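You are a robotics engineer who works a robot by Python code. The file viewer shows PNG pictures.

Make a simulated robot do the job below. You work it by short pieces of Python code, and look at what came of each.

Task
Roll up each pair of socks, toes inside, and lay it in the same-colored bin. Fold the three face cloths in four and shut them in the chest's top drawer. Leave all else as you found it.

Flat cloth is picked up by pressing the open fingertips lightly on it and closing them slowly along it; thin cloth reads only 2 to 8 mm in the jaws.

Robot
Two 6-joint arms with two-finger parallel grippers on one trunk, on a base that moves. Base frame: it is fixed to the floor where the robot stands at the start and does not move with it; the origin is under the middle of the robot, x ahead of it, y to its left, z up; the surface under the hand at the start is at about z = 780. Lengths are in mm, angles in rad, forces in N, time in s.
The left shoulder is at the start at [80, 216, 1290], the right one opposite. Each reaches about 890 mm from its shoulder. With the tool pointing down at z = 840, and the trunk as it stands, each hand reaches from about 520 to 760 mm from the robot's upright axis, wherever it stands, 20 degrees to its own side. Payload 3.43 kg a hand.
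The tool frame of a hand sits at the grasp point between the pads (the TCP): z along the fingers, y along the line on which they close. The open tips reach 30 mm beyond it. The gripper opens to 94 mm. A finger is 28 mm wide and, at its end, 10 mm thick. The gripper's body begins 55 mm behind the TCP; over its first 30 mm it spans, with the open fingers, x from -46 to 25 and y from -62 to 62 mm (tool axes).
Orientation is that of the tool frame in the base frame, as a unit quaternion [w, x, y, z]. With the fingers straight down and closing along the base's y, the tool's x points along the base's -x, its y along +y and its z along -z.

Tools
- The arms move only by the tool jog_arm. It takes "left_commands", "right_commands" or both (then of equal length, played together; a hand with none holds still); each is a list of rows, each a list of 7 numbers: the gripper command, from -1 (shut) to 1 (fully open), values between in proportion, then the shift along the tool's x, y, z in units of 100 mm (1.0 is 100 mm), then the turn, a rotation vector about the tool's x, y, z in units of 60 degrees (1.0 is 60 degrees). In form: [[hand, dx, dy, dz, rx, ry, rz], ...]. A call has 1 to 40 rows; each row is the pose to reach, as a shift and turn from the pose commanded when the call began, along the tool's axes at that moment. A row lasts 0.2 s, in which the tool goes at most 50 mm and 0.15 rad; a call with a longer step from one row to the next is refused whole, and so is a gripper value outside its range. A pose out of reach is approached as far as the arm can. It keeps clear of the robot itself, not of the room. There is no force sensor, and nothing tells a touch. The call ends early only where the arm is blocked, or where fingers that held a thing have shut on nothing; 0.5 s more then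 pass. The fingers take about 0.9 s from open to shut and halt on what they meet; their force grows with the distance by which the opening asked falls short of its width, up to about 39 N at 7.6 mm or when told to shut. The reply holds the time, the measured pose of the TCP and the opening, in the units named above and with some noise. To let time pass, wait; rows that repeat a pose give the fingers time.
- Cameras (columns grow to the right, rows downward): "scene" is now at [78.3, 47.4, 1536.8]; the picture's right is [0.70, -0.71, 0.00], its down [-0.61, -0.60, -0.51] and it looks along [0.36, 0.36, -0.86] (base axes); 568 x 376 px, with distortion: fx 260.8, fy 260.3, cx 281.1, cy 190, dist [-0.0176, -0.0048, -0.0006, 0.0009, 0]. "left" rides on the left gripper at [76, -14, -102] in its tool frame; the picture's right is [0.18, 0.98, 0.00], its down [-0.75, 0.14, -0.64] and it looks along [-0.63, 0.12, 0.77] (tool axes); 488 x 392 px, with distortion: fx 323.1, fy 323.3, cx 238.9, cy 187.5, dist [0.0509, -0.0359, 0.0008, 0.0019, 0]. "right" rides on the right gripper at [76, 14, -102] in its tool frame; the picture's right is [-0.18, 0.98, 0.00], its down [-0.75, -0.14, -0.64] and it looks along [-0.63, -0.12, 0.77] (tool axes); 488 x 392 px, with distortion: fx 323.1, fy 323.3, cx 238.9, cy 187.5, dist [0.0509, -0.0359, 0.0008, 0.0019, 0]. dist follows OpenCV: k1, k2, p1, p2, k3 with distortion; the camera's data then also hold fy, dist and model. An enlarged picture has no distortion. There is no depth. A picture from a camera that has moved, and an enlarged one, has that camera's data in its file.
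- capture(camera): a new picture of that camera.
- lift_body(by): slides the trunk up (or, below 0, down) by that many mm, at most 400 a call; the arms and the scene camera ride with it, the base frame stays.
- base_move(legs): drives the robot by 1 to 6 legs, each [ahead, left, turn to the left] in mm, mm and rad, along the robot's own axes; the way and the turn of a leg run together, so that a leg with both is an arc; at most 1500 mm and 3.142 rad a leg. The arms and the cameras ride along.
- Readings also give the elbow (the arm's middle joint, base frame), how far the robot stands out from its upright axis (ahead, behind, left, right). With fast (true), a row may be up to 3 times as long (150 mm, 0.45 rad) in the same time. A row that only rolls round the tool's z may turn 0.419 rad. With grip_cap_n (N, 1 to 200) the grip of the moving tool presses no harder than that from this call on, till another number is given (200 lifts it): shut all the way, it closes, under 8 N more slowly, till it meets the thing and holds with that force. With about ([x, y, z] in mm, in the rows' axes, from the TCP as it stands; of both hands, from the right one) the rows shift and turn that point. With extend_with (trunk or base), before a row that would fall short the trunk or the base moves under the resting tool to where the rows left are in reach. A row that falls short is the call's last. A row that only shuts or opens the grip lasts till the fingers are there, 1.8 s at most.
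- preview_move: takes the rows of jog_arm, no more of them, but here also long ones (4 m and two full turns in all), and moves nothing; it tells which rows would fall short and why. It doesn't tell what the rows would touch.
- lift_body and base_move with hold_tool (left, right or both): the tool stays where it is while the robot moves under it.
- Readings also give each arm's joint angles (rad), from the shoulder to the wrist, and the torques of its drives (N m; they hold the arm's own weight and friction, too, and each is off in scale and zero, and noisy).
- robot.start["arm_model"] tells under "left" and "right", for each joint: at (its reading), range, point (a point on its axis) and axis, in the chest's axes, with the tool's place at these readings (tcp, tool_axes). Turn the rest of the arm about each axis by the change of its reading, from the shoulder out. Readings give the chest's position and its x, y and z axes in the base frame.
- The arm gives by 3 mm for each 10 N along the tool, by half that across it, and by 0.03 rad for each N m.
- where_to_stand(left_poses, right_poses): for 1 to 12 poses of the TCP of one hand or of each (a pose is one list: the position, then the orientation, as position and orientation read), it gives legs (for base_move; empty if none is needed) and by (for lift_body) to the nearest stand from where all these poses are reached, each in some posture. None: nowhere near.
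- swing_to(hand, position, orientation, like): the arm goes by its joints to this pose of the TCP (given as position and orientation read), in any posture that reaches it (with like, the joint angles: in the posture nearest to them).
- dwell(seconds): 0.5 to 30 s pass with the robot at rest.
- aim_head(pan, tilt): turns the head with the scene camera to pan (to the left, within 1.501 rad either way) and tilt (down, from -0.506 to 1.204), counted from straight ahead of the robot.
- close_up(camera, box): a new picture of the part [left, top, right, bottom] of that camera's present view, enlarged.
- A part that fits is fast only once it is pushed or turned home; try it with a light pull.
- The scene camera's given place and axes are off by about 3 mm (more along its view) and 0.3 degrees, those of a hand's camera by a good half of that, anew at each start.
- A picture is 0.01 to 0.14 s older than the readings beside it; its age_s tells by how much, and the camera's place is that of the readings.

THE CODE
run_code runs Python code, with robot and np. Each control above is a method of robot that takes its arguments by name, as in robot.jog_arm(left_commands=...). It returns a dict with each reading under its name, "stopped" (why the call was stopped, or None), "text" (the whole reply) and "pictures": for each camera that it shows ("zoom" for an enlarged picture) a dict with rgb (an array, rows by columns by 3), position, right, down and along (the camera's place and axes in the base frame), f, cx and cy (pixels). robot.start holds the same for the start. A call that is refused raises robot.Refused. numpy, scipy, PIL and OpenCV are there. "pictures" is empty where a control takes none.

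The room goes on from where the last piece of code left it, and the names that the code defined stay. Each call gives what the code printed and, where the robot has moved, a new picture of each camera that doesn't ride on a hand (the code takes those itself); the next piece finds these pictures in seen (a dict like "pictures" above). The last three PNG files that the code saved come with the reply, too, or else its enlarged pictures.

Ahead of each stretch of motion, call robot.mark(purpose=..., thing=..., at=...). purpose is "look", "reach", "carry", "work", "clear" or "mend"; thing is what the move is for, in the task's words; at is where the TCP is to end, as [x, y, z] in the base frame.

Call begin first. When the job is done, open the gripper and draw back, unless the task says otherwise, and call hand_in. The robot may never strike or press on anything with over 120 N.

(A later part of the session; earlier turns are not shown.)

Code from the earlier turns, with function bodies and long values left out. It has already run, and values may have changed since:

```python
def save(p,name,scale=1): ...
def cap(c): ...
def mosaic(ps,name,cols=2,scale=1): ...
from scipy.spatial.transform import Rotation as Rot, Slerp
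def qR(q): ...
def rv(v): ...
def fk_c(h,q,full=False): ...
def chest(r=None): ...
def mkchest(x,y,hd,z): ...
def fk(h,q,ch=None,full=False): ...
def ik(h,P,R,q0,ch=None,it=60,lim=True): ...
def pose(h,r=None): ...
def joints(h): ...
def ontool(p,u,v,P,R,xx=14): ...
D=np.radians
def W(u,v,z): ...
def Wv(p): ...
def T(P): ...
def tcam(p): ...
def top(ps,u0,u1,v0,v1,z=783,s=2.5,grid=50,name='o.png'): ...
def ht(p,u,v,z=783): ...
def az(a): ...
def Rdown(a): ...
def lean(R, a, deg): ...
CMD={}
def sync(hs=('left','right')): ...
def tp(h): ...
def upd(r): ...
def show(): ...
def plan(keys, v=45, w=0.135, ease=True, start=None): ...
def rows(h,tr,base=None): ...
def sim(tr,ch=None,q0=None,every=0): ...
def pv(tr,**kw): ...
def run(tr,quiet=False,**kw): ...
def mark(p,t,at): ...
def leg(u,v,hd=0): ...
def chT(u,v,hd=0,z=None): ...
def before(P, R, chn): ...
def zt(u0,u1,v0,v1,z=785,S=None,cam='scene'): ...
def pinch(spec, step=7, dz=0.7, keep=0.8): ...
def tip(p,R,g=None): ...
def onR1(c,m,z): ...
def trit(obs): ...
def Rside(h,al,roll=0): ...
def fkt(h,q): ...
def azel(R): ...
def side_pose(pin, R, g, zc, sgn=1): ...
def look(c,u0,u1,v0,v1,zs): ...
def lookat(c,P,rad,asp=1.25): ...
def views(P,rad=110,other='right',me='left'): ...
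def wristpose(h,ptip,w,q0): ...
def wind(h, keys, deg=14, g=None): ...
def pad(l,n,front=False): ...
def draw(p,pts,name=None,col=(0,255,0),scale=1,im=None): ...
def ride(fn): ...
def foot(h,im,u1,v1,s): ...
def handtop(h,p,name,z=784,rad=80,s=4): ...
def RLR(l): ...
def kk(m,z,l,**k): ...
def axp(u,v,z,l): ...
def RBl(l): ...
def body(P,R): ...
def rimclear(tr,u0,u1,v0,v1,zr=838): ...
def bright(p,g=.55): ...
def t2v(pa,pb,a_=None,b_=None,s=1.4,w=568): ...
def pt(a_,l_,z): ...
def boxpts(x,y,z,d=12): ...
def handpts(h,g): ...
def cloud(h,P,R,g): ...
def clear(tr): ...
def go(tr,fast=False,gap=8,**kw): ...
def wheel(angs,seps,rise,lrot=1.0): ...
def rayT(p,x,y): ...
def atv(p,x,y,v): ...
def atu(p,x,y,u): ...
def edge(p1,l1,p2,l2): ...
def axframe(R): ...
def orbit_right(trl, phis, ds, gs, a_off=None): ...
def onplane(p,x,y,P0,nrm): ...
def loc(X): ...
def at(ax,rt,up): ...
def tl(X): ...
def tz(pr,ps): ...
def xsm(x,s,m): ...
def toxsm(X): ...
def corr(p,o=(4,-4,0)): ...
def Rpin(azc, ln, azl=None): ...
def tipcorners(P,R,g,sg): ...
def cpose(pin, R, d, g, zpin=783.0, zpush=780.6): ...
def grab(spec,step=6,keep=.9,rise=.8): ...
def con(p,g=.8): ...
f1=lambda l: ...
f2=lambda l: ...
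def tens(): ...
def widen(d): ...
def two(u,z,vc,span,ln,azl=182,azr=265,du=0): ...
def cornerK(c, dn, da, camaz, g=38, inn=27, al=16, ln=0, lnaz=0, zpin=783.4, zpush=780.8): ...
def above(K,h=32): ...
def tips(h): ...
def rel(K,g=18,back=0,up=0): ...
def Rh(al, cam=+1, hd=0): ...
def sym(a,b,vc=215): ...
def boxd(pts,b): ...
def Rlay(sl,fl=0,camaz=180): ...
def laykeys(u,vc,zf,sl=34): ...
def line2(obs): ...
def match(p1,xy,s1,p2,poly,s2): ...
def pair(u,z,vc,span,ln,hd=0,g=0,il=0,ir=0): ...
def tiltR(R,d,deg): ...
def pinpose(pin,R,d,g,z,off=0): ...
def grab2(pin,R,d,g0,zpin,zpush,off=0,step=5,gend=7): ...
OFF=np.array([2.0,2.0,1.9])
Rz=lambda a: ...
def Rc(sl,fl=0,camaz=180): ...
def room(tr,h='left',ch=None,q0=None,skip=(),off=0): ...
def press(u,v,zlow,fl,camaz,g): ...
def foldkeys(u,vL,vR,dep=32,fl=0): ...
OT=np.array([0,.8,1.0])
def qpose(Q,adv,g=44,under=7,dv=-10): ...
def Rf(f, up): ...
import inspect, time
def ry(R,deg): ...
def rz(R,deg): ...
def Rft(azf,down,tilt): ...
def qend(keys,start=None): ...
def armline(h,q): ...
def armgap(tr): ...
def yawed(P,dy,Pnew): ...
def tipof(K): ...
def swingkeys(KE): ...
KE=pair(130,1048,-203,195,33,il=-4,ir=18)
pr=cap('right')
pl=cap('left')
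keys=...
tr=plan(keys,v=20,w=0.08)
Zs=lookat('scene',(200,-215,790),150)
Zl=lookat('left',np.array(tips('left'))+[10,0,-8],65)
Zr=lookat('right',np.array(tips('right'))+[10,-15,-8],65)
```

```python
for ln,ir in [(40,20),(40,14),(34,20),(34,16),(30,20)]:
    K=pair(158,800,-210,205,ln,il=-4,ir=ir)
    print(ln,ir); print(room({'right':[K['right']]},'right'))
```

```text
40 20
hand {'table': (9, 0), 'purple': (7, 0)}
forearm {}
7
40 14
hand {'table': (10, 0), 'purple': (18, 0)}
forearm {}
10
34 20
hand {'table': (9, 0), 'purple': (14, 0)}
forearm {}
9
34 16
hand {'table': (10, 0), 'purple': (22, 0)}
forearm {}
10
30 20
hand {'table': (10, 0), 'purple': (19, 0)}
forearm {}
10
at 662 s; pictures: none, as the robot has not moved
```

```python
keys=[pair(272,884,-205,205,23,il=-4,ir=27),pair(232,876,-207,205,27,il=-4,ir=25),pair(198,855,-209,205,31,il=-4,ir=22),pair(174,826,-210,205,34,il=-4,ir=19),pair(160,803,-210,205,36,il=-4,ir=17)]
tr=plan(keys,v=20,w=0.08)
mark('work','yellow face cloth',tr['right'][-1][0])
print(room(tr,'left')>8 and room(tr,'right')>8 and go(tr))
time.sleep(0.5)
Zs=lookat('scene',(200,-215,790),150); save(con(Zs),'a.png',2)
Zl=lookat('left',np.array(tips('left'))+[10,0,-8],65); Zr=lookat('right',np.array(tips('right'))+[10,-15,-8],65); mosaic([Zl,Zr],'b.png',2,1.5)
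top([corr(Zs)],90,320,-380,-50,z=786,s=3,grid=50,name='c.png')
```

```text
hand {'table': (15, 10)}
forearm {}
hand {'table': (13, 10), 'purple': (20, 10)}
forearm {}
left 11 rows; worst 0.0 min [ -9. -12.   0.  83. -11. -82. -85.] max [ -5.  19.   0. 104.  -5. -54. -77.] end [ -9. -12.   0. 100. -11. -54. -77.] elbow zmin 1036
right 11 rows; worst 0.0 min [-25.  -7.   0.  76.   1. -73. -85.] max [-11.  21.   0.  98.  24. -48. -70.] end [-25.  -7.   0.  95.   1. -48. -70.] elbow zmin 1036
hand gap min 104 at row 10 lowest {'left': 795, 'right': 793}
every row is in reach
t 664.5 stopped None chest [-329.5 -300.9 1399.8] hd 0.8
  left [ 141.8 -108.7  828.1] err [-0.7  0.8  0.9] [ 0.1  0.3 -0.1] open 2.7 q [ -9. -12.   0. 101. -11. -54. -77.] tau [-0.12, 5.37, 0.01, 8.35, -0.27, 0.68, 0.04]
  right [ 142.6 -320.3  827.1] err [-0.5  1.   0.9] [ 0.3 -0.4  0.1] open 4.3 q [-25.  -8.   0.  95.   1. -48. -70.] tau [0.44, 5.83, -0.03, 10.64, 0.04, 0.49, -0.03]
True
at 665 s; pictures: scene, a.png, b.png, c.png
```

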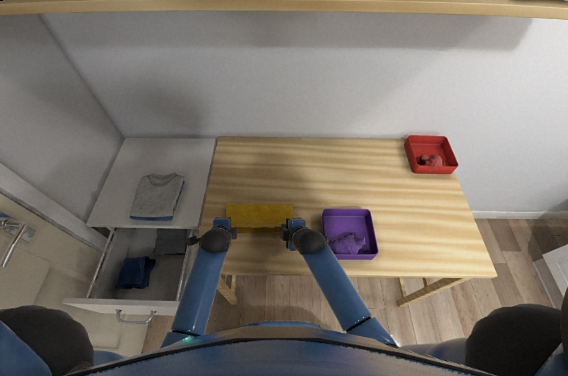

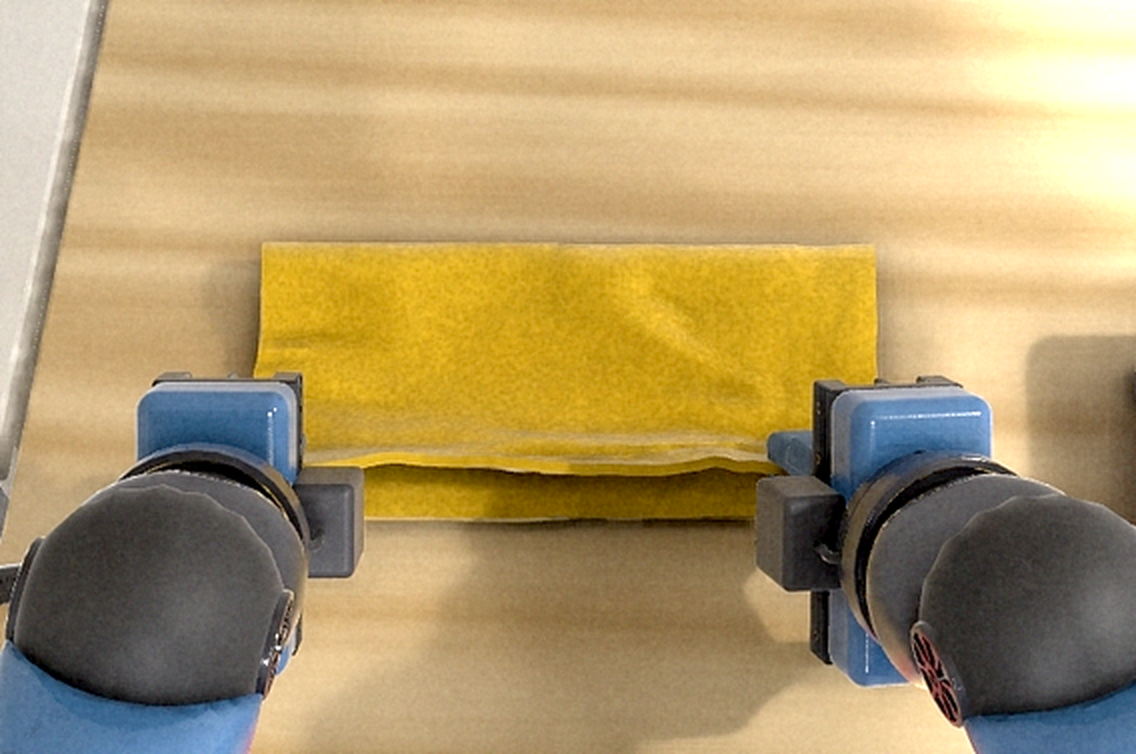

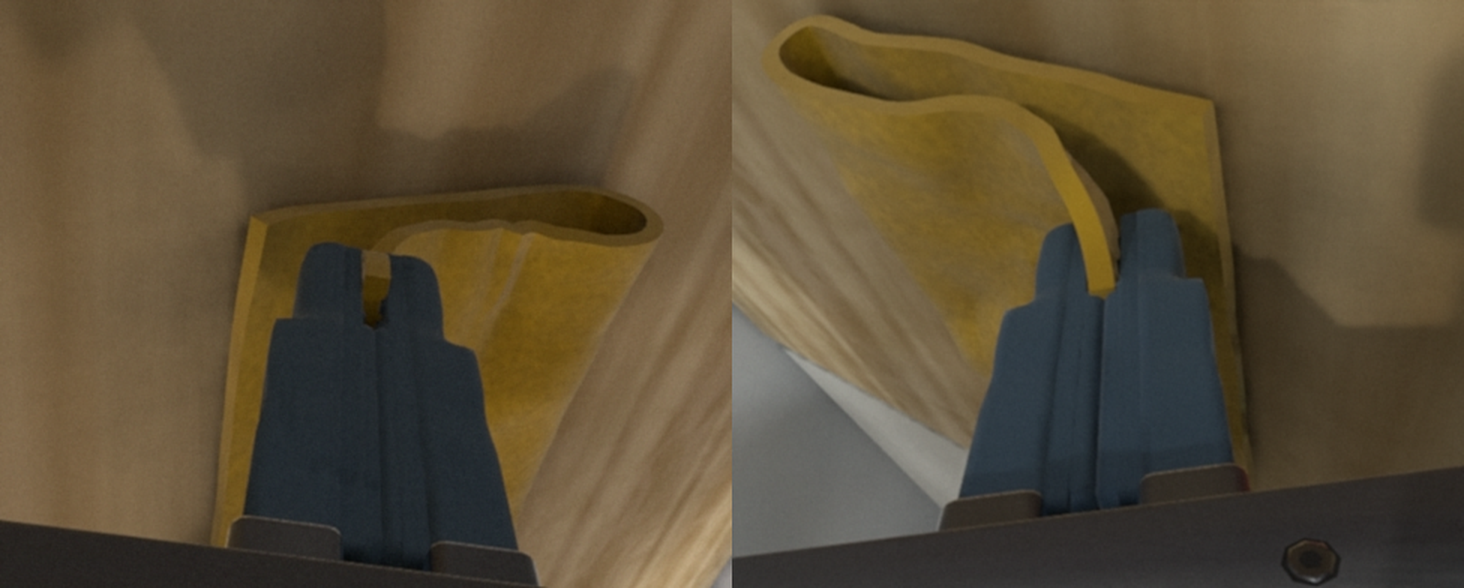

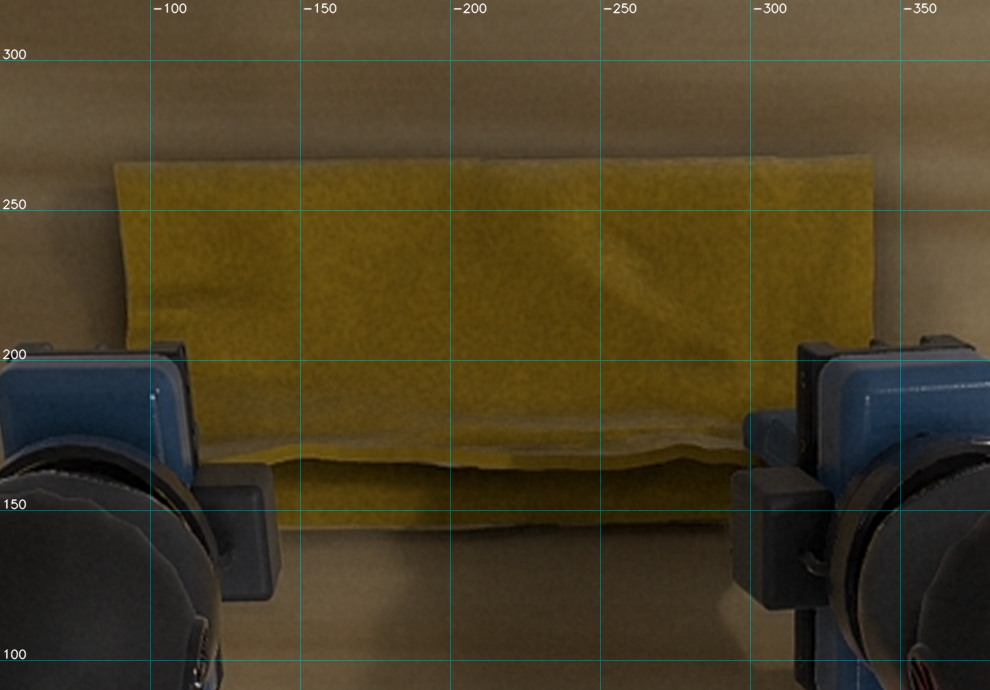

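```python
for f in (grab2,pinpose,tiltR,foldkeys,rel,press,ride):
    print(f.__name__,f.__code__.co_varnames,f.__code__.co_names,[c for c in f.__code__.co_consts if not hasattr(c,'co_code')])
print(OT,OFF)
d=np.array([0,1.,0]); Rb=tiltR(Rdown(0),d,13); print(np.round(Rb.T,2))
K=pinpose(np.array([200,-320.]),Rb,d,46,787.4,0) if True else None
print(K, tipof(K))
for k in foldkeys(200,-91,-340): print(np.round(tipof(k['left'] if isinstance(k,dict) else k),1), np.round((k['left'] if isinstance(k,dict) else k)[1][:,2],2))
```

```text
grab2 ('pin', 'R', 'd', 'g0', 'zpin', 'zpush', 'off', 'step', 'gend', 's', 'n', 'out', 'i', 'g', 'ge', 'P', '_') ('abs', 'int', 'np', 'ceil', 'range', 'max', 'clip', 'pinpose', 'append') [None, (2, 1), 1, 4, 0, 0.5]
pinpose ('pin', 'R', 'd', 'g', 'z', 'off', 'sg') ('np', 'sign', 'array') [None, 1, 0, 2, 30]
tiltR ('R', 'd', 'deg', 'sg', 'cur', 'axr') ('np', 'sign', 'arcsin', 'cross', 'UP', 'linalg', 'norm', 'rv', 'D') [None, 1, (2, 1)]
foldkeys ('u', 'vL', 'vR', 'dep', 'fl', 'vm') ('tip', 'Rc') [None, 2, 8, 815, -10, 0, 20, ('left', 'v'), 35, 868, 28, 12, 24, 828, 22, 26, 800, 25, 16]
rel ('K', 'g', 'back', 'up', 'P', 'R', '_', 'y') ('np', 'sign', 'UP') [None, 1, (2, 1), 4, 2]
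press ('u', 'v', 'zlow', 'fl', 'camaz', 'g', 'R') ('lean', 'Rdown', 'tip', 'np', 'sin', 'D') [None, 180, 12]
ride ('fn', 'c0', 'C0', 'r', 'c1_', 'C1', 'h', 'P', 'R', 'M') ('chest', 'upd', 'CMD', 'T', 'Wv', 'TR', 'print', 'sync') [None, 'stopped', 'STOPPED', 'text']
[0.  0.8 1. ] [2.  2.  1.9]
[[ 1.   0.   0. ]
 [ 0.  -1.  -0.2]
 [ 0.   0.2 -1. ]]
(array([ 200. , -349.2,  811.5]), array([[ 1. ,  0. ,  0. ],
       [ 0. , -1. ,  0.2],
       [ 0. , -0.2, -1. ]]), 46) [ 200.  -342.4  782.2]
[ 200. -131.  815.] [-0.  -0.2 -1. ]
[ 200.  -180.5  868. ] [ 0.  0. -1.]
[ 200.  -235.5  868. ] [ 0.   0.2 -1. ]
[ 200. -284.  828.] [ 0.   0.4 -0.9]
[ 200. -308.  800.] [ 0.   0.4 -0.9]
at 665 s; pictures: none, as the robot has not moved
```

```python
K0={h:(CMD[h][0],CMD[h][1],0) for h in ('left','right')}
keys=[{h:rel(K0[h],18,0,0) for h in K0},{h:rel(K0[h],20,22,0) for h in K0},{h:rel(K0[h],24,45,8) for h in K0}]
for k in keys: print({h:(np.round(tipof(k[h]),1).tolist(),k[h][2]) for h in k})
tr={h:[keys[0][h],keys[0][h],keys[0][h]]+plan(keys[1:],v=14,w=0.06,start={x:keys[0][x] for x in K0})[h] for h in K0}
print(len(tr['left']),[np.round(tipof(k)).tolist() for k in tr['left']], [round(float(k[2])) for k in tr['left']])
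print(room(tr,'left'),room(tr,'right'))
```

```text
{'left': ([165.7, -107.5, 807.1], 18), 'right': ([165.7, -312.5, 807.1], 18)}
{'left': ([153.6, -109.0, 825.5], 20), 'right': ([154.1, -318.9, 824.7], 20)}
{'left': ([141.7, -110.6, 853.2], 24), 'right': ([142.8, -325.7, 851.7], 24)}
8 [[166.0, -108.0, 807.0], [166.0, -108.0, 807.0], [166.0, -108.0, 807.0], [162.0, -108.0, 812.0], [155.0, -109.0, 823.0], [149.0, -110.0, 835.0], [144.0, -110.0, 847.0], [142.0, -111.0, 853.0]] [18, 18, 18, 19, 20, 21, 23, 24]
hand {'table': (15, 0)}
forearm {}
hand {'table': (13, 0), 'purple': (24, 0)}
forearm {}
15 13
at 665 s; pictures: none, as the robot has not moved
```

```python
tr={h:tr[h][1:] for h in tr}
mark('clear','yellow face cloth',tr['left'][-1][0])
print(go(tr))
time.sleep(0.7)
Zs=lookat('scene',(200,-215,790),150); save(con(Zs),'a.png',2)
Zl=lookat('left',(175,-100,790),75); Zr=lookat('right',(175,-330,790),75); mosaic([Zl,Zr],'b.png',2,1.5)
top([corr(Zs)],90,320,-380,-50,z=788,s=3,grid=50,name='c.png')
```

```text
left 7 rows; worst 0.0 min [-10. -15.   0. 100. -11. -62. -77.] max [ -9. -11.   0. 112. -11. -55. -77.] end [-10. -15.   0. 112. -11. -62. -77.] elbow zmin 1037
right 7 rows; worst 0.0 min [-25. -11.   0.  95.   2. -57. -71.] max [-24.  -7.   0. 107.   2. -49. -71.] end [-24. -11.   0. 107.   2. -57. -71.] elbow zmin 1036
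hand gap min 104 at row 0 lowest {'left': 795, 'right': 793}
every row is in reach
t 666.4 stopped None chest [-329.5 -301.  1399.7] hd 0.8
  left [ 123.9 -111.7  878. ] err [-0.2  1.   0.6] [ 0.2  0.2 -0.2] open 23.8 q [-10. -15.   0. 112. -11. -63. -78.] tau [0.33, 4.63, 0.04, 8.19, -0.21, 0.63, 0.02]
  right [ 125.2 -333.8  875.8] err [-0.7  0.6  0.9] [-0.2 -0.3 -0. ] open 24.2 q [-25. -12.   0. 108.   1. -57. -70.] tau [-0.13, 4.6, -0.22, 10.38, -0.01, 0.62, 0.05]
True
at 666 s; pictures: scene, a.png, b.png, c.png
```

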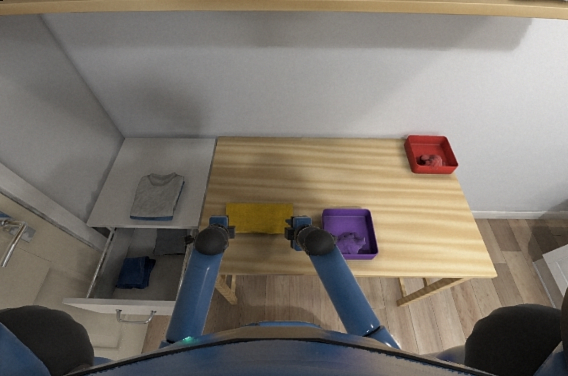

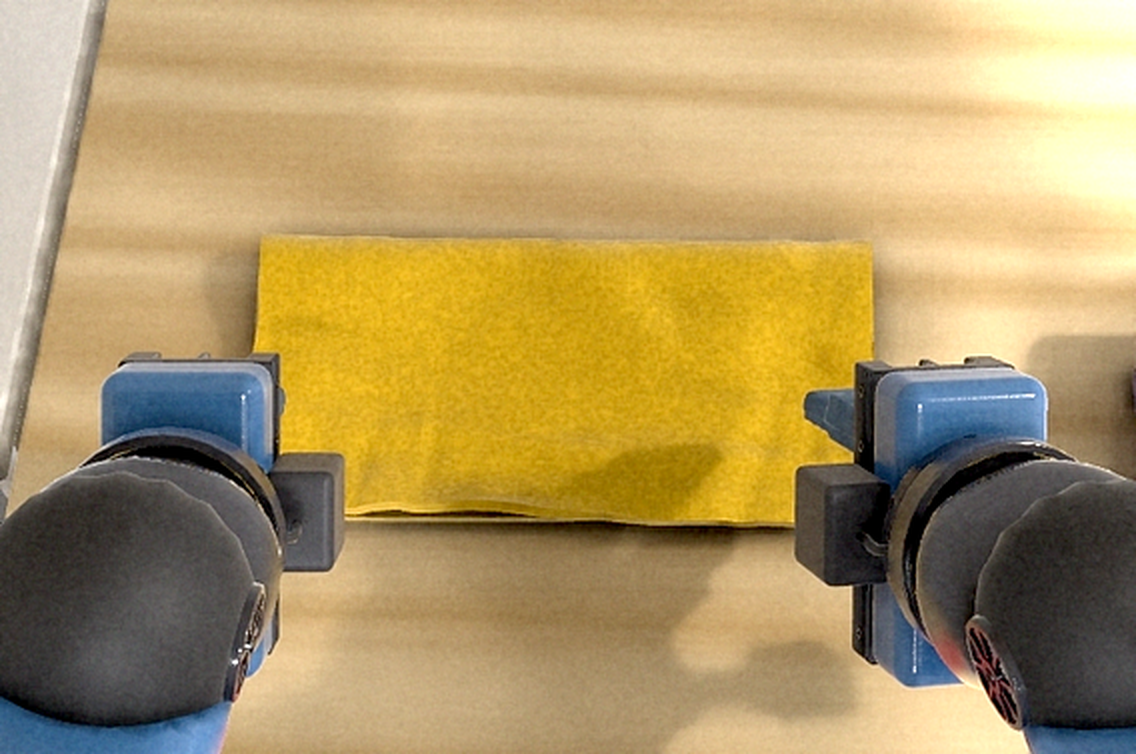

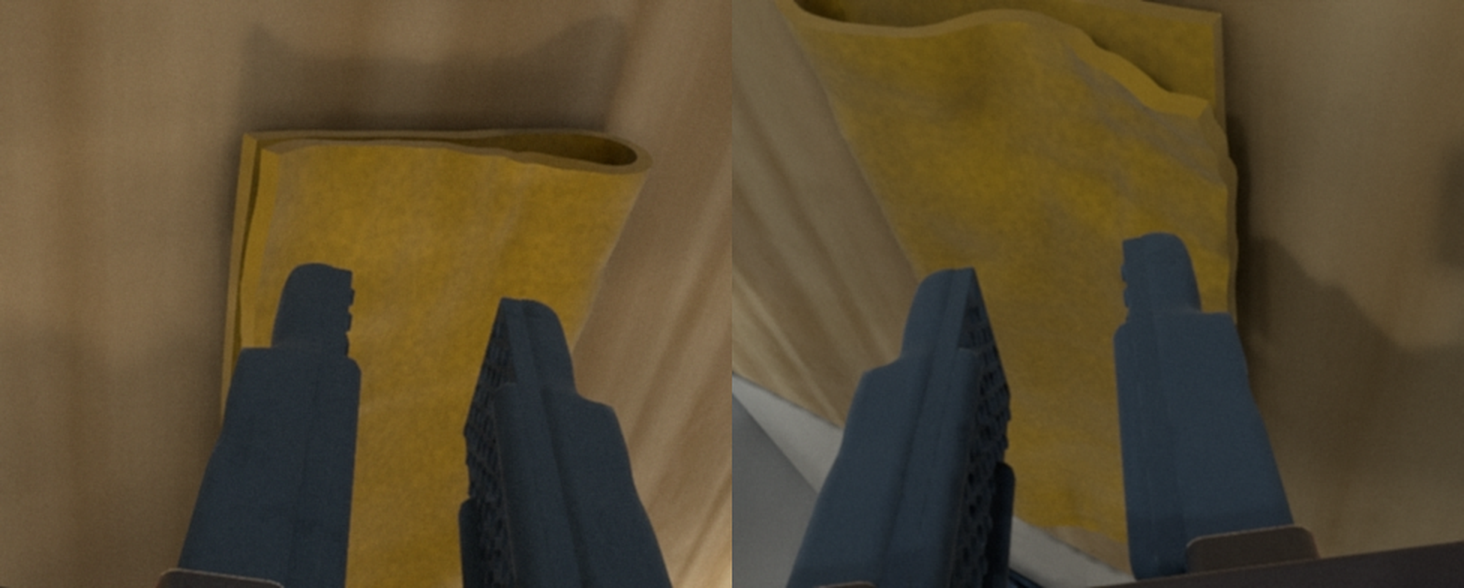

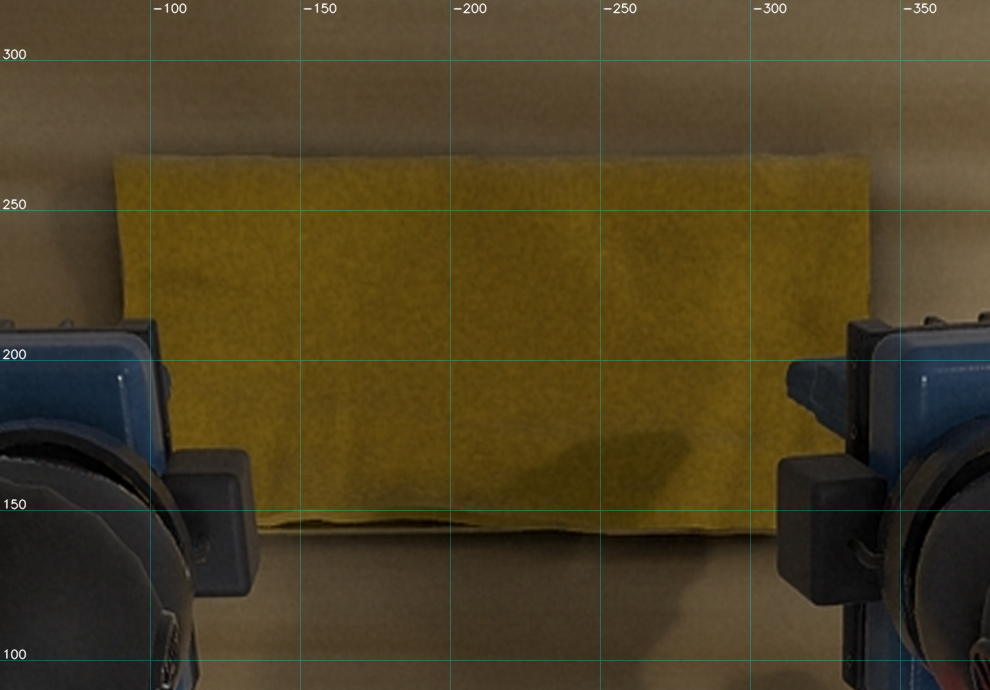

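```python
d=np.array([0,1.,0]); Rb=tiltR(Rdown(180),d,13)
Kp=pinpose(np.array([203,-317.]),Rb,d,46,787.4+34,OT)
RP=lean(Rdown(270),0,30)
keys=[{'left':tip((165,-135,872),lean(Rdown(115),-20,26),32),'right':tip((148,-440,935),lean(Rdown(270),15,33),40)},
      {'left':tip((192,-250,868),lean(Rdown(155),-60,16),46),'right':tip((150,-620,1020),RP,60)},
      {'left':Kp,'right':tip((150,-700,1045),RP,60)}]
tr=plan(keys,v=42,w=0.13); sim(tr); clear(tr); pv(tr); print(room(tr,'left'),room(tr,'right'))
def mfold(u,vR,vL,dep=32):
    vm=(vL+vR)/2; out=[]
    for v,z,sl in [(vR+dep+8,815,10),(vm-35,868,0),(vm+20,868,-12),(vL-dep-24,828,-22),(vL-dep,800,-25)]:
        out.append({'left':tip((u,v,z),Rc(sl,0,180),0)})
    return out
print(np.round(Rc(-25,0,180).T,2),np.round(Rb.T,2))
tr2=plan([{'left':pinpose(np.array([203,-317.]),Rb,d,7,787.4,OT)}]+mfold(203,-338,-92),start={'left':Kp})
sim(tr2,q0=None)
```

```text
left 17 rows; worst 0.0 min [-35. -14.   0.  46. -11. -94. -76.] max [ -4.  36.   0. 113.  11. -65.  35.] end [-35.  36.   0.  46. -11. -89.  35.] elbow zmin 1036
right 17 rows; worst 0.0 min [ -23.  -12.    0.  110.    2. -109. -114.] max [ 34.   8.   0. 132.  17. -60. -72.] end [  34.    8.    0.  128.   17. -109. -114.] elbow zmin 1036
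hand gap min 124 at row 0 lowest {'left': 808, 'right': 846}
every row is in reach
hand {'table': (28, 16)}
forearm {}
hand {}
forearm {}
28 62
[[-1.   0.  -0. ]
 [ 0.   0.9 -0.4]
 [-0.  -0.4 -0.9]] [[-1.   0.   0. ]
 [ 0.   1.   0.2]
 [ 0.   0.2 -1. ]]
left 9 rows; worst 0.0 min [ -34.   16.    0.   40.  -11. -101.   -8.] max [  7.  36.   0.  86.  25. -84.  35.] end [  7.  18.   0.  70.  25. -91.  -8.] elbow zmin 1062
at 666 s; pictures: scene
```

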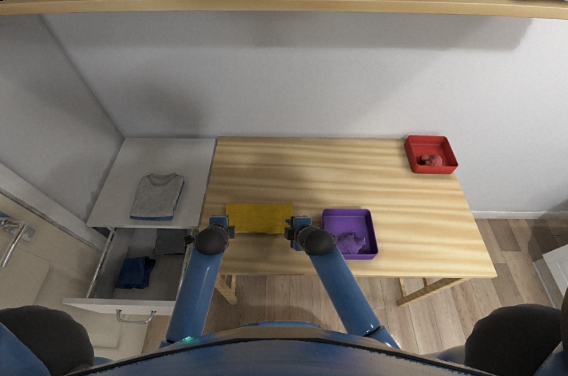

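```python
mark('reach','yellow face cloth',tr['left'][-1][0])
print(go(tr))
Zs=lookat('scene',(200,-215,790),150); save(con(Zs),'a.png',2)
Zl=lookat('left',(200,-325,786),75); save(con(Zl),'b.png',2)
top([Zl],120,290,-380,-250,z=786,s=5,grid=20,name='c.png')
```

```text
left 17 rows; worst 0.0 min [-35. -14.   0.  46. -11. -94. -76.] max [ -4.  36.   0. 113.  11. -65.  35.] end [-35.  36.   0.  46. -11. -89.  35.] elbow zmin 1036
right 17 rows; worst 0.0 min [ -23.  -12.    0.  110.    2. -109. -114.] max [ 34.   8.   0. 132.  17. -60. -72.] end [  34.    8.    0.  128.   17. -109. -114.] elbow zmin 1036
hand gap min 124 at row 0 lowest {'left': 808, 'right': 846}
every row is in reach
t 670.4 stopped None chest [-329.6 -300.3 1399.8] hd 0.8
  left [ 202.2 -345.8  844.9] err [-0.8  1.1  0.4] [ 0.3  0.  -0.3] open 45.6 q [-35.  36.   0.  46. -11. -89.  35.] tau [0.3, 17.82, 0.11, 7.23, -0.17, -0.12, 0.03]
  right [ 134.3 -698.3 1072.6] err [-0.7  1.7  1.6] [-0.3 -0.1 -0.1] open 59.3 q [  34.    8.    0.  128.   17. -110. -114.] tau [0.3, 7.61, -0.01, 8.63, 0.21, 0.45, 0.03]
True
at 670 s; pictures: scene, a.png, b.png, c.png
```

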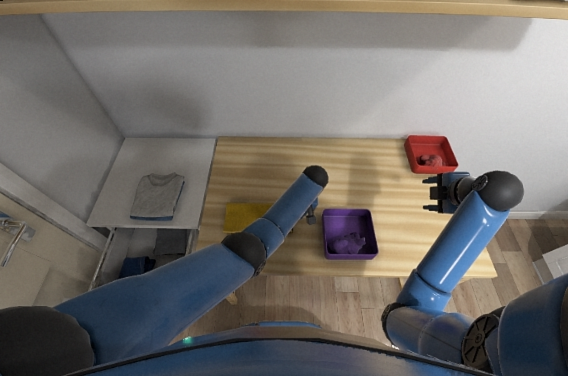

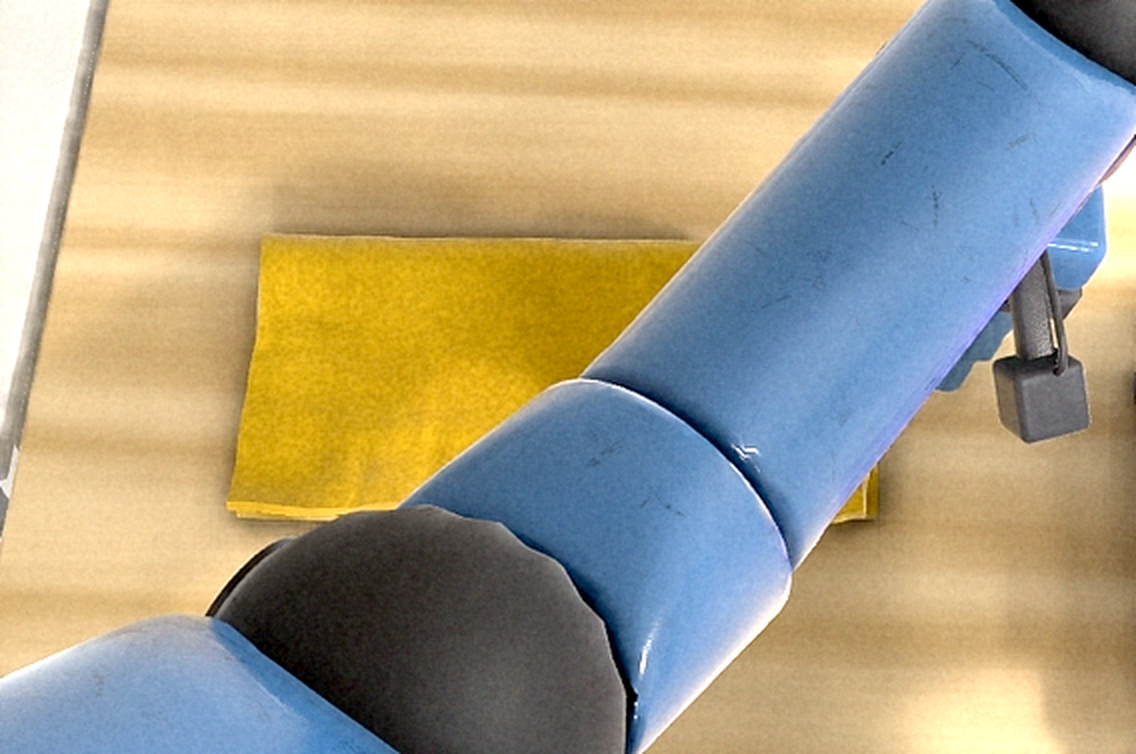

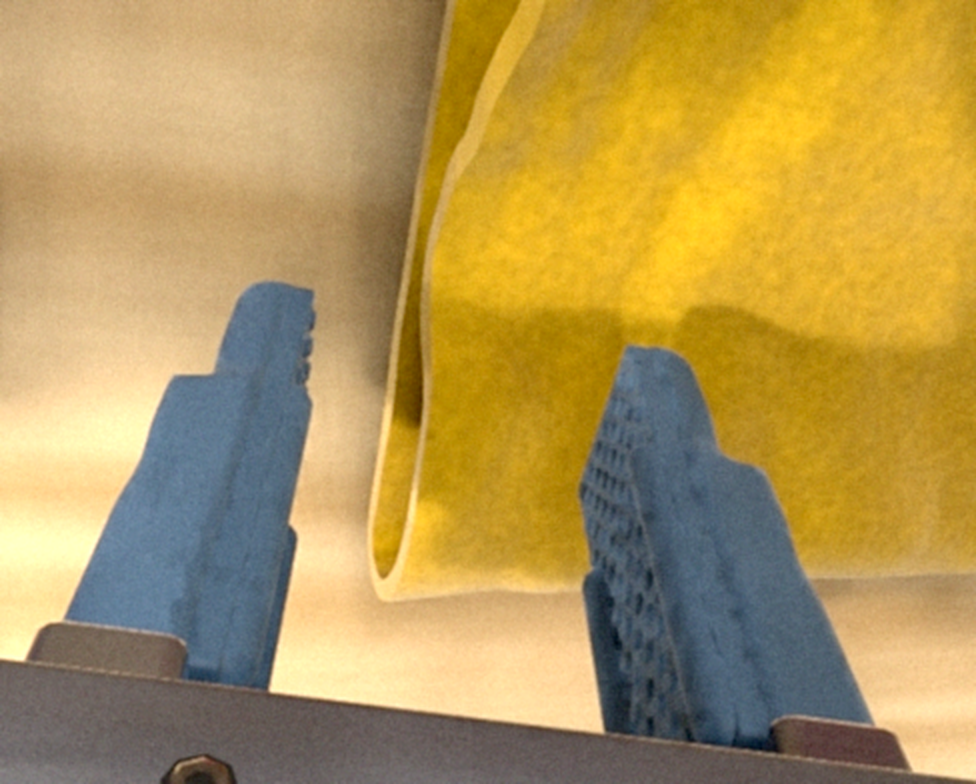

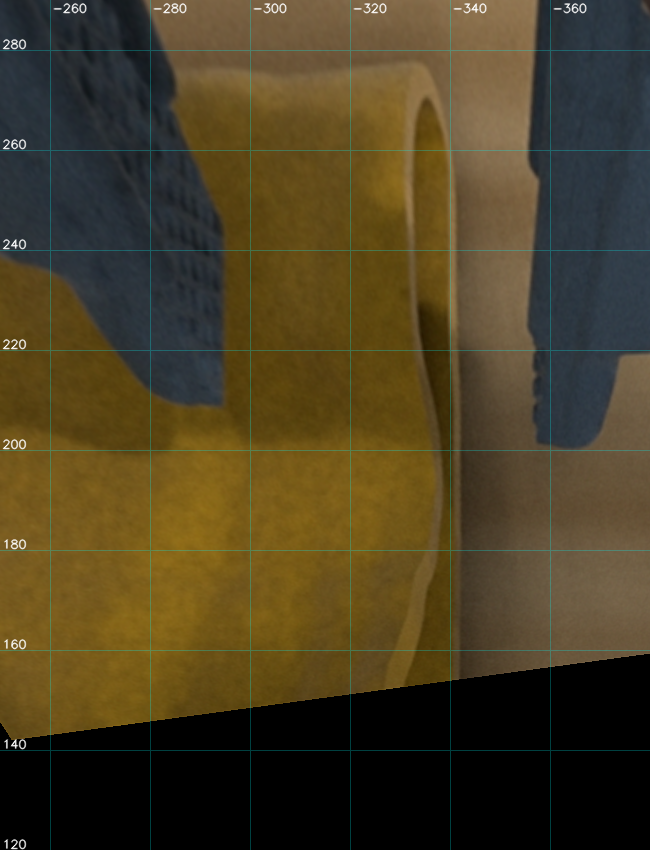

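```python
off=np.array([-0.8,1.1,0.6]); pin=np.array([198,-317.5])
G=grab2(pin,Rb,d,46,787.4,780.5,off)
print([(np.round(tipof(k),1).tolist(),round(float(k[2]),1)) for k in G])
tr1=plan([{'left':G[0]}],v=14,w=0.06)
tr={'left':tr1['left']+G}
print(room(tr))
```

```text
[([198.8, -339.9, 784.8], 41.4), ([198.8, -337.6, 784.3], 36.8), ([198.8, -335.4, 783.8], 32.2), ([198.8, -333.2, 783.4], 27.6), ([198.8, -330.9, 784.0], 23.0), ([198.8, -328.7, 784.5], 18.4), ([198.8, -326.4, 785.0], 13.8), ([198.8, -324.2, 785.5], 9.2), ([198.8, -322.0, 786.0], 4.6), ([198.8, -322.0, 786.0], 0.0), ([198.8, -322.0, 786.0], 0.0), ([198.8, -322.0, 786.0], 0.0), ([198.8, -322.0, 786.0], 0.0)]
hand {'table': (-2, 3), 'purple': (27, 3)}
forearm {}
-2
at 670 s; pictures: none, as the robot has not moved
```

```python
K46=pinpose(pin,Rb,d,46,780.5+46*np.sin(13*D),off)
tr1=plan([{'left':K46}],v=12,w=0.06)
tr={'left':tr1['left']+G[:-1]}
mark('reach','yellow face cloth',tr['left'][-1][0])
print(go(tr))
Zl=lookat('left',(198,-322,792),60); save(con(Zl),'b.png',2)
```

```text
Traceback (most recent call last):
  File "code318", line 1, in <module>
    K46=pinpose(pin,Rb,d,46,780.5+46*np.sin(13*D),off)
                                            ~~^~
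TypeError: unsupported operand type(s) for *: 'int' and 'numpy.ufunc'
at 670 s; pictures: none, as the robot has not moved
```

```python
K46=pinpose(pin,Rb,d,46,780.5+46*np.sin(D(13)),off)
tr1=plan([{'left':K46}],v=12,w=0.06)
tr={'left':tr1['left']+G[:-1]}
mark('reach','yellow face cloth',tr['left'][-1][0])
print(go(tr))
Zl=lookat('left',(198,-322,792),60); save(con(Zl),'b.png',2)
```

```text
left 16 rows; worst 0.0 min [-35.  35.   0.  35. -11. -88.  35.] max [-34.  38.   0.  44. -11. -81.  37.] end [-34.  35.   0.  42. -11. -84.  35.] elbow zmin 1123
hand gap min 229 at row 0 lowest {'left': 778}
every row is in reach
t 674.1 stopped None chest [-329.6 -301.  1399.8] hd 0.8
  left [ 198.9 -327.4  817.2] err [0.1 1.4 2. ] [0.1 0.2 0. ] open 4.3 q [-34.  34.   0.  43. -11. -85.  34.] tau [-0.48, 15.53, -0.03, 5.64, 0.05, -0.12, 0.05]
  right [ 134.4 -698.7 1072.4] err [-0.6  1.3  1.4] [-0.3 -0.1 -0.1] open 59.3 q [  34.    8.    0.  128.   17. -110. -114.] tau [-0.13, 8.21, -0.05, 8.34, 0.26, 0.41, 0.05]
True
at 674 s; pictures: scene, b.png
```

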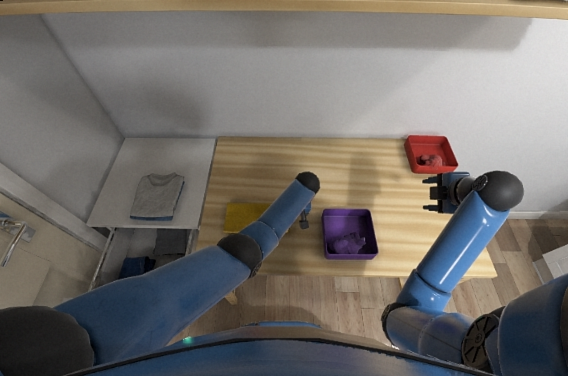

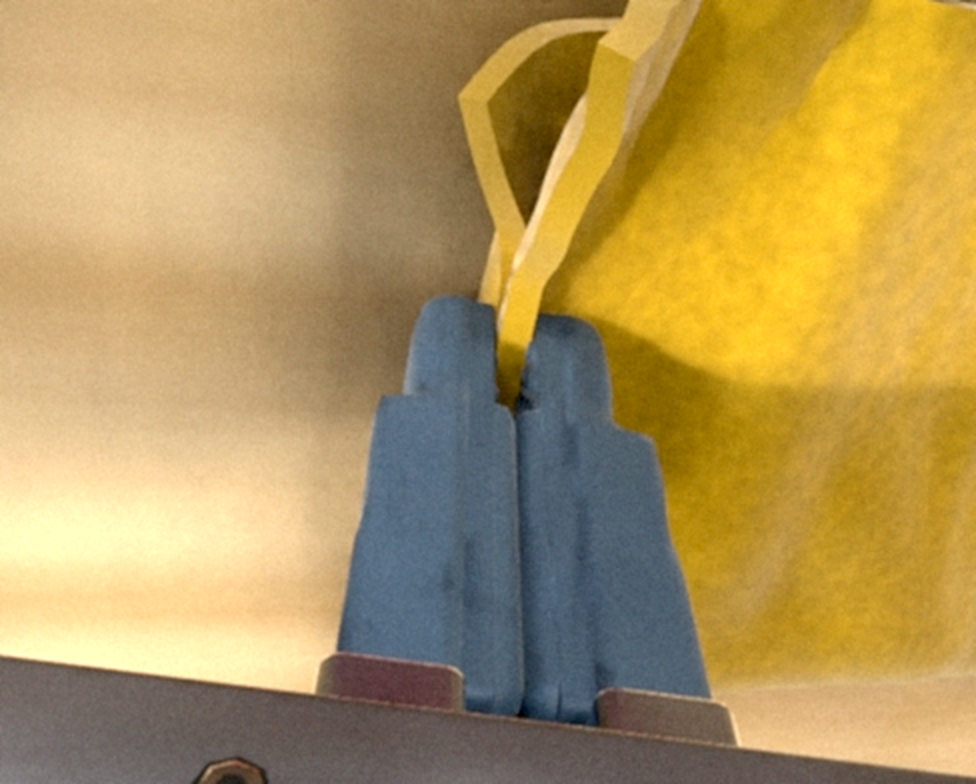

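```python
keys=[{'left':tip((198,v,z),Rc(sl,0,180),0)} for v,z,sl in [(-308,818,11),(-276,860,4),(-225,882,-7),(-176,872,-17),(-139,842,-25),(-118,808,-30)]]
tr=plan(keys,v=20,w=0.08)
mark('work','yellow face cloth',tr['left'][-1][0])
print(room(tr)>8 and go(tr))
time.sleep(0.5)
Zs=lookat('scene',(200,-160,790),110); save(con(Zs),'a.png',2)
pl=cap('left'); save(con(pl),'b.png',2)
top([corr(Zs)],110,300,-260,-50,z=790,s=4,grid=20,name='c.png')
```

```text
hand {'table': (12, 0)}
forearm {}
left 17 rows; worst 0.0 min [ -33.   15.    0.   47.  -11. -103.  -11.] max [ 10.  33.   0.  88.  29. -87.  34.] end [ 10.  17.   0.  70.  29. -93. -11.] elbow zmin 1061
hand gap min 254 at row 0 lowest {'left': 792}
every row is in reach
t 677.9 stopped None chest [-329.2 -300.9 1399.8] hd 0.8
  left [ 198.4 -101.5  834.2] err [0.4 1.5 0.2] [ 0.2  0.2 -0.4] open 2.7 q [ 10.  18.   0.  69.  29. -93. -11.] tau [-0.39, 13.24, 0.01, 7.36, 0.57, -0.09, 0.14]
  right [ 134.7 -698.6 1072.3] err [-0.3  1.4  1.3] [-0.3 -0.1 -0.1] open 59.3 q [  34.    8.    0.  128.   17. -110. -114.] tau [0.02, 7.95, -0.16, 8.31, 0.22, 0.43, -0.01]
True
at 678 s; pictures: scene, a.png, b.png, c.png
```

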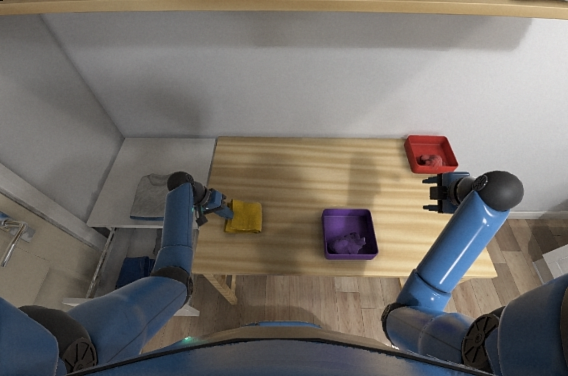

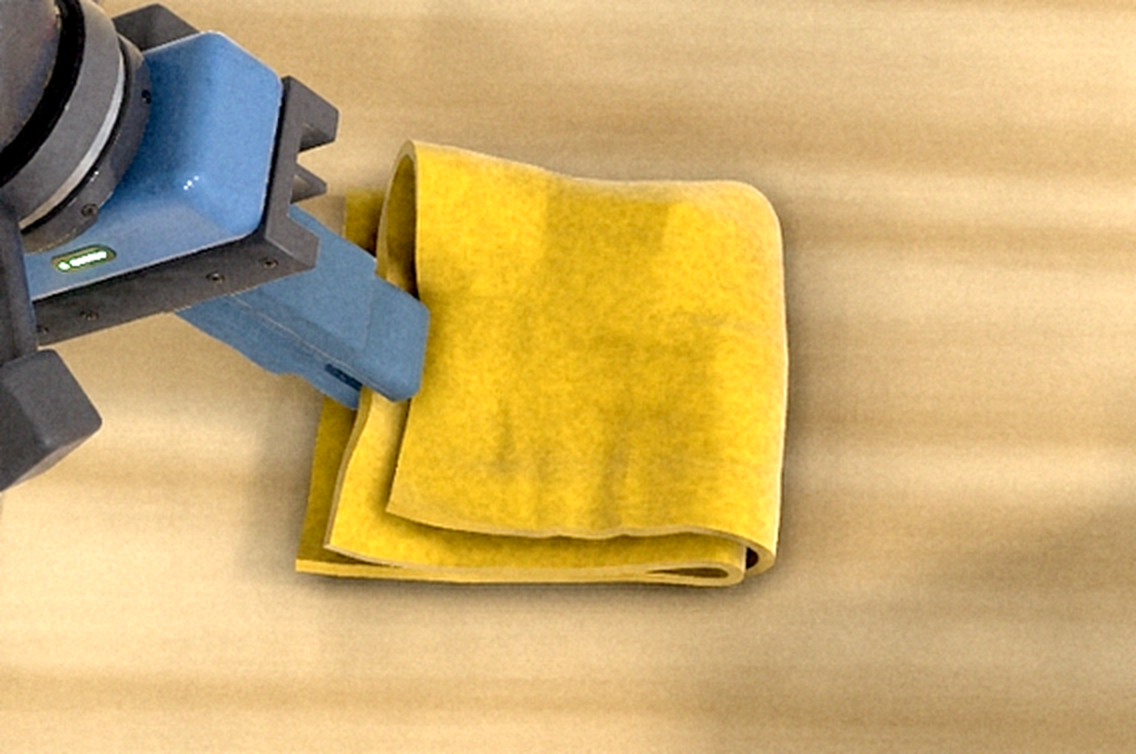

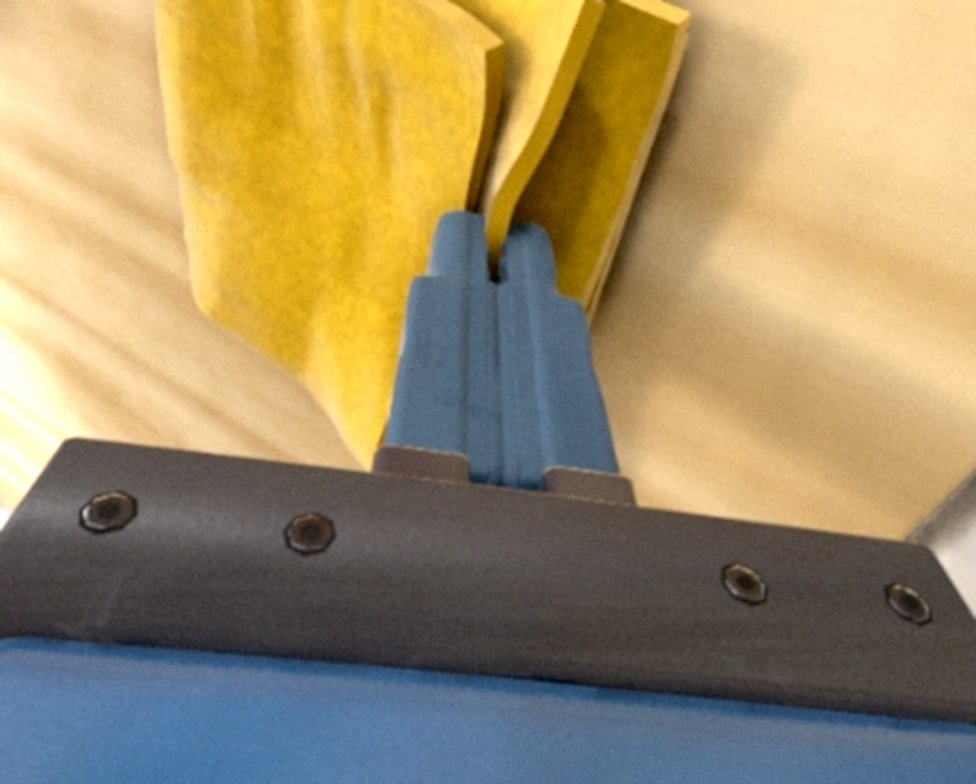

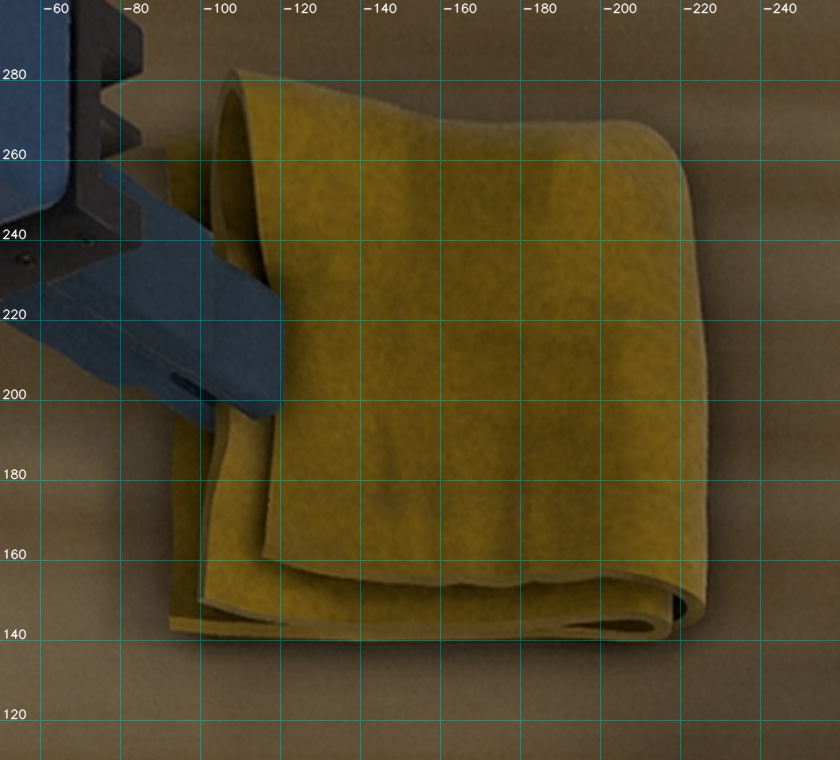

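```python
K1=tip((196,-108,804),Rc(-32,0,180),0)
tr=plan([{'left':K1}],v=8,w=0.05)
mark('work','yellow face cloth',tr['left'][-1][0])
print(room(tr)>8 and go(tr))
Zs=lookat('scene',(200,-160,790),110)
top([corr(Zs)],110,300,-260,-50,z=795,s=4,grid=20,name='c.png')
pl=cap('left'); save(con(pl),'b.png',2)
```

```text
hand {'table': (18, 1)}
forearm {}
left 2 rows; worst 0.0 min [ 11.  18.   0.  67.  30. -93. -13.] max [ 12.  18.   0.  69.  31. -93. -12.] end [ 12.  18.   0.  67.  31. -93. -13.] elbow zmin 1066
hand gap min 562 at row 0 lowest {'left': 798}
every row is in reach
t 678.7 stopped None chest [-329.1 -300.8 1399.8] hd 0.8
  left [196.3 -91.  830.4] err [0.3 1.1 1. ] [ 0.4  0.1 -0.4] open 2.7 q [ 12.  18.   0.  67.  31. -93. -13.] tau [-0.1, 13.87, -0.01, 7.12, 0.61, -0.18, 0.1]
  right [ 134.7 -698.5 1072.3] err [-0.3  1.5  1.3] [-0.3 -0.1 -0.1] open 59.3 q [  34.    8.    0.  128.   17. -110. -114.] tau [0.01, 7.98, -0.14, 8.36, 0.25, 0.44, 0.04]
True
at 679 s; pictures: scene, c.png, b.png
```

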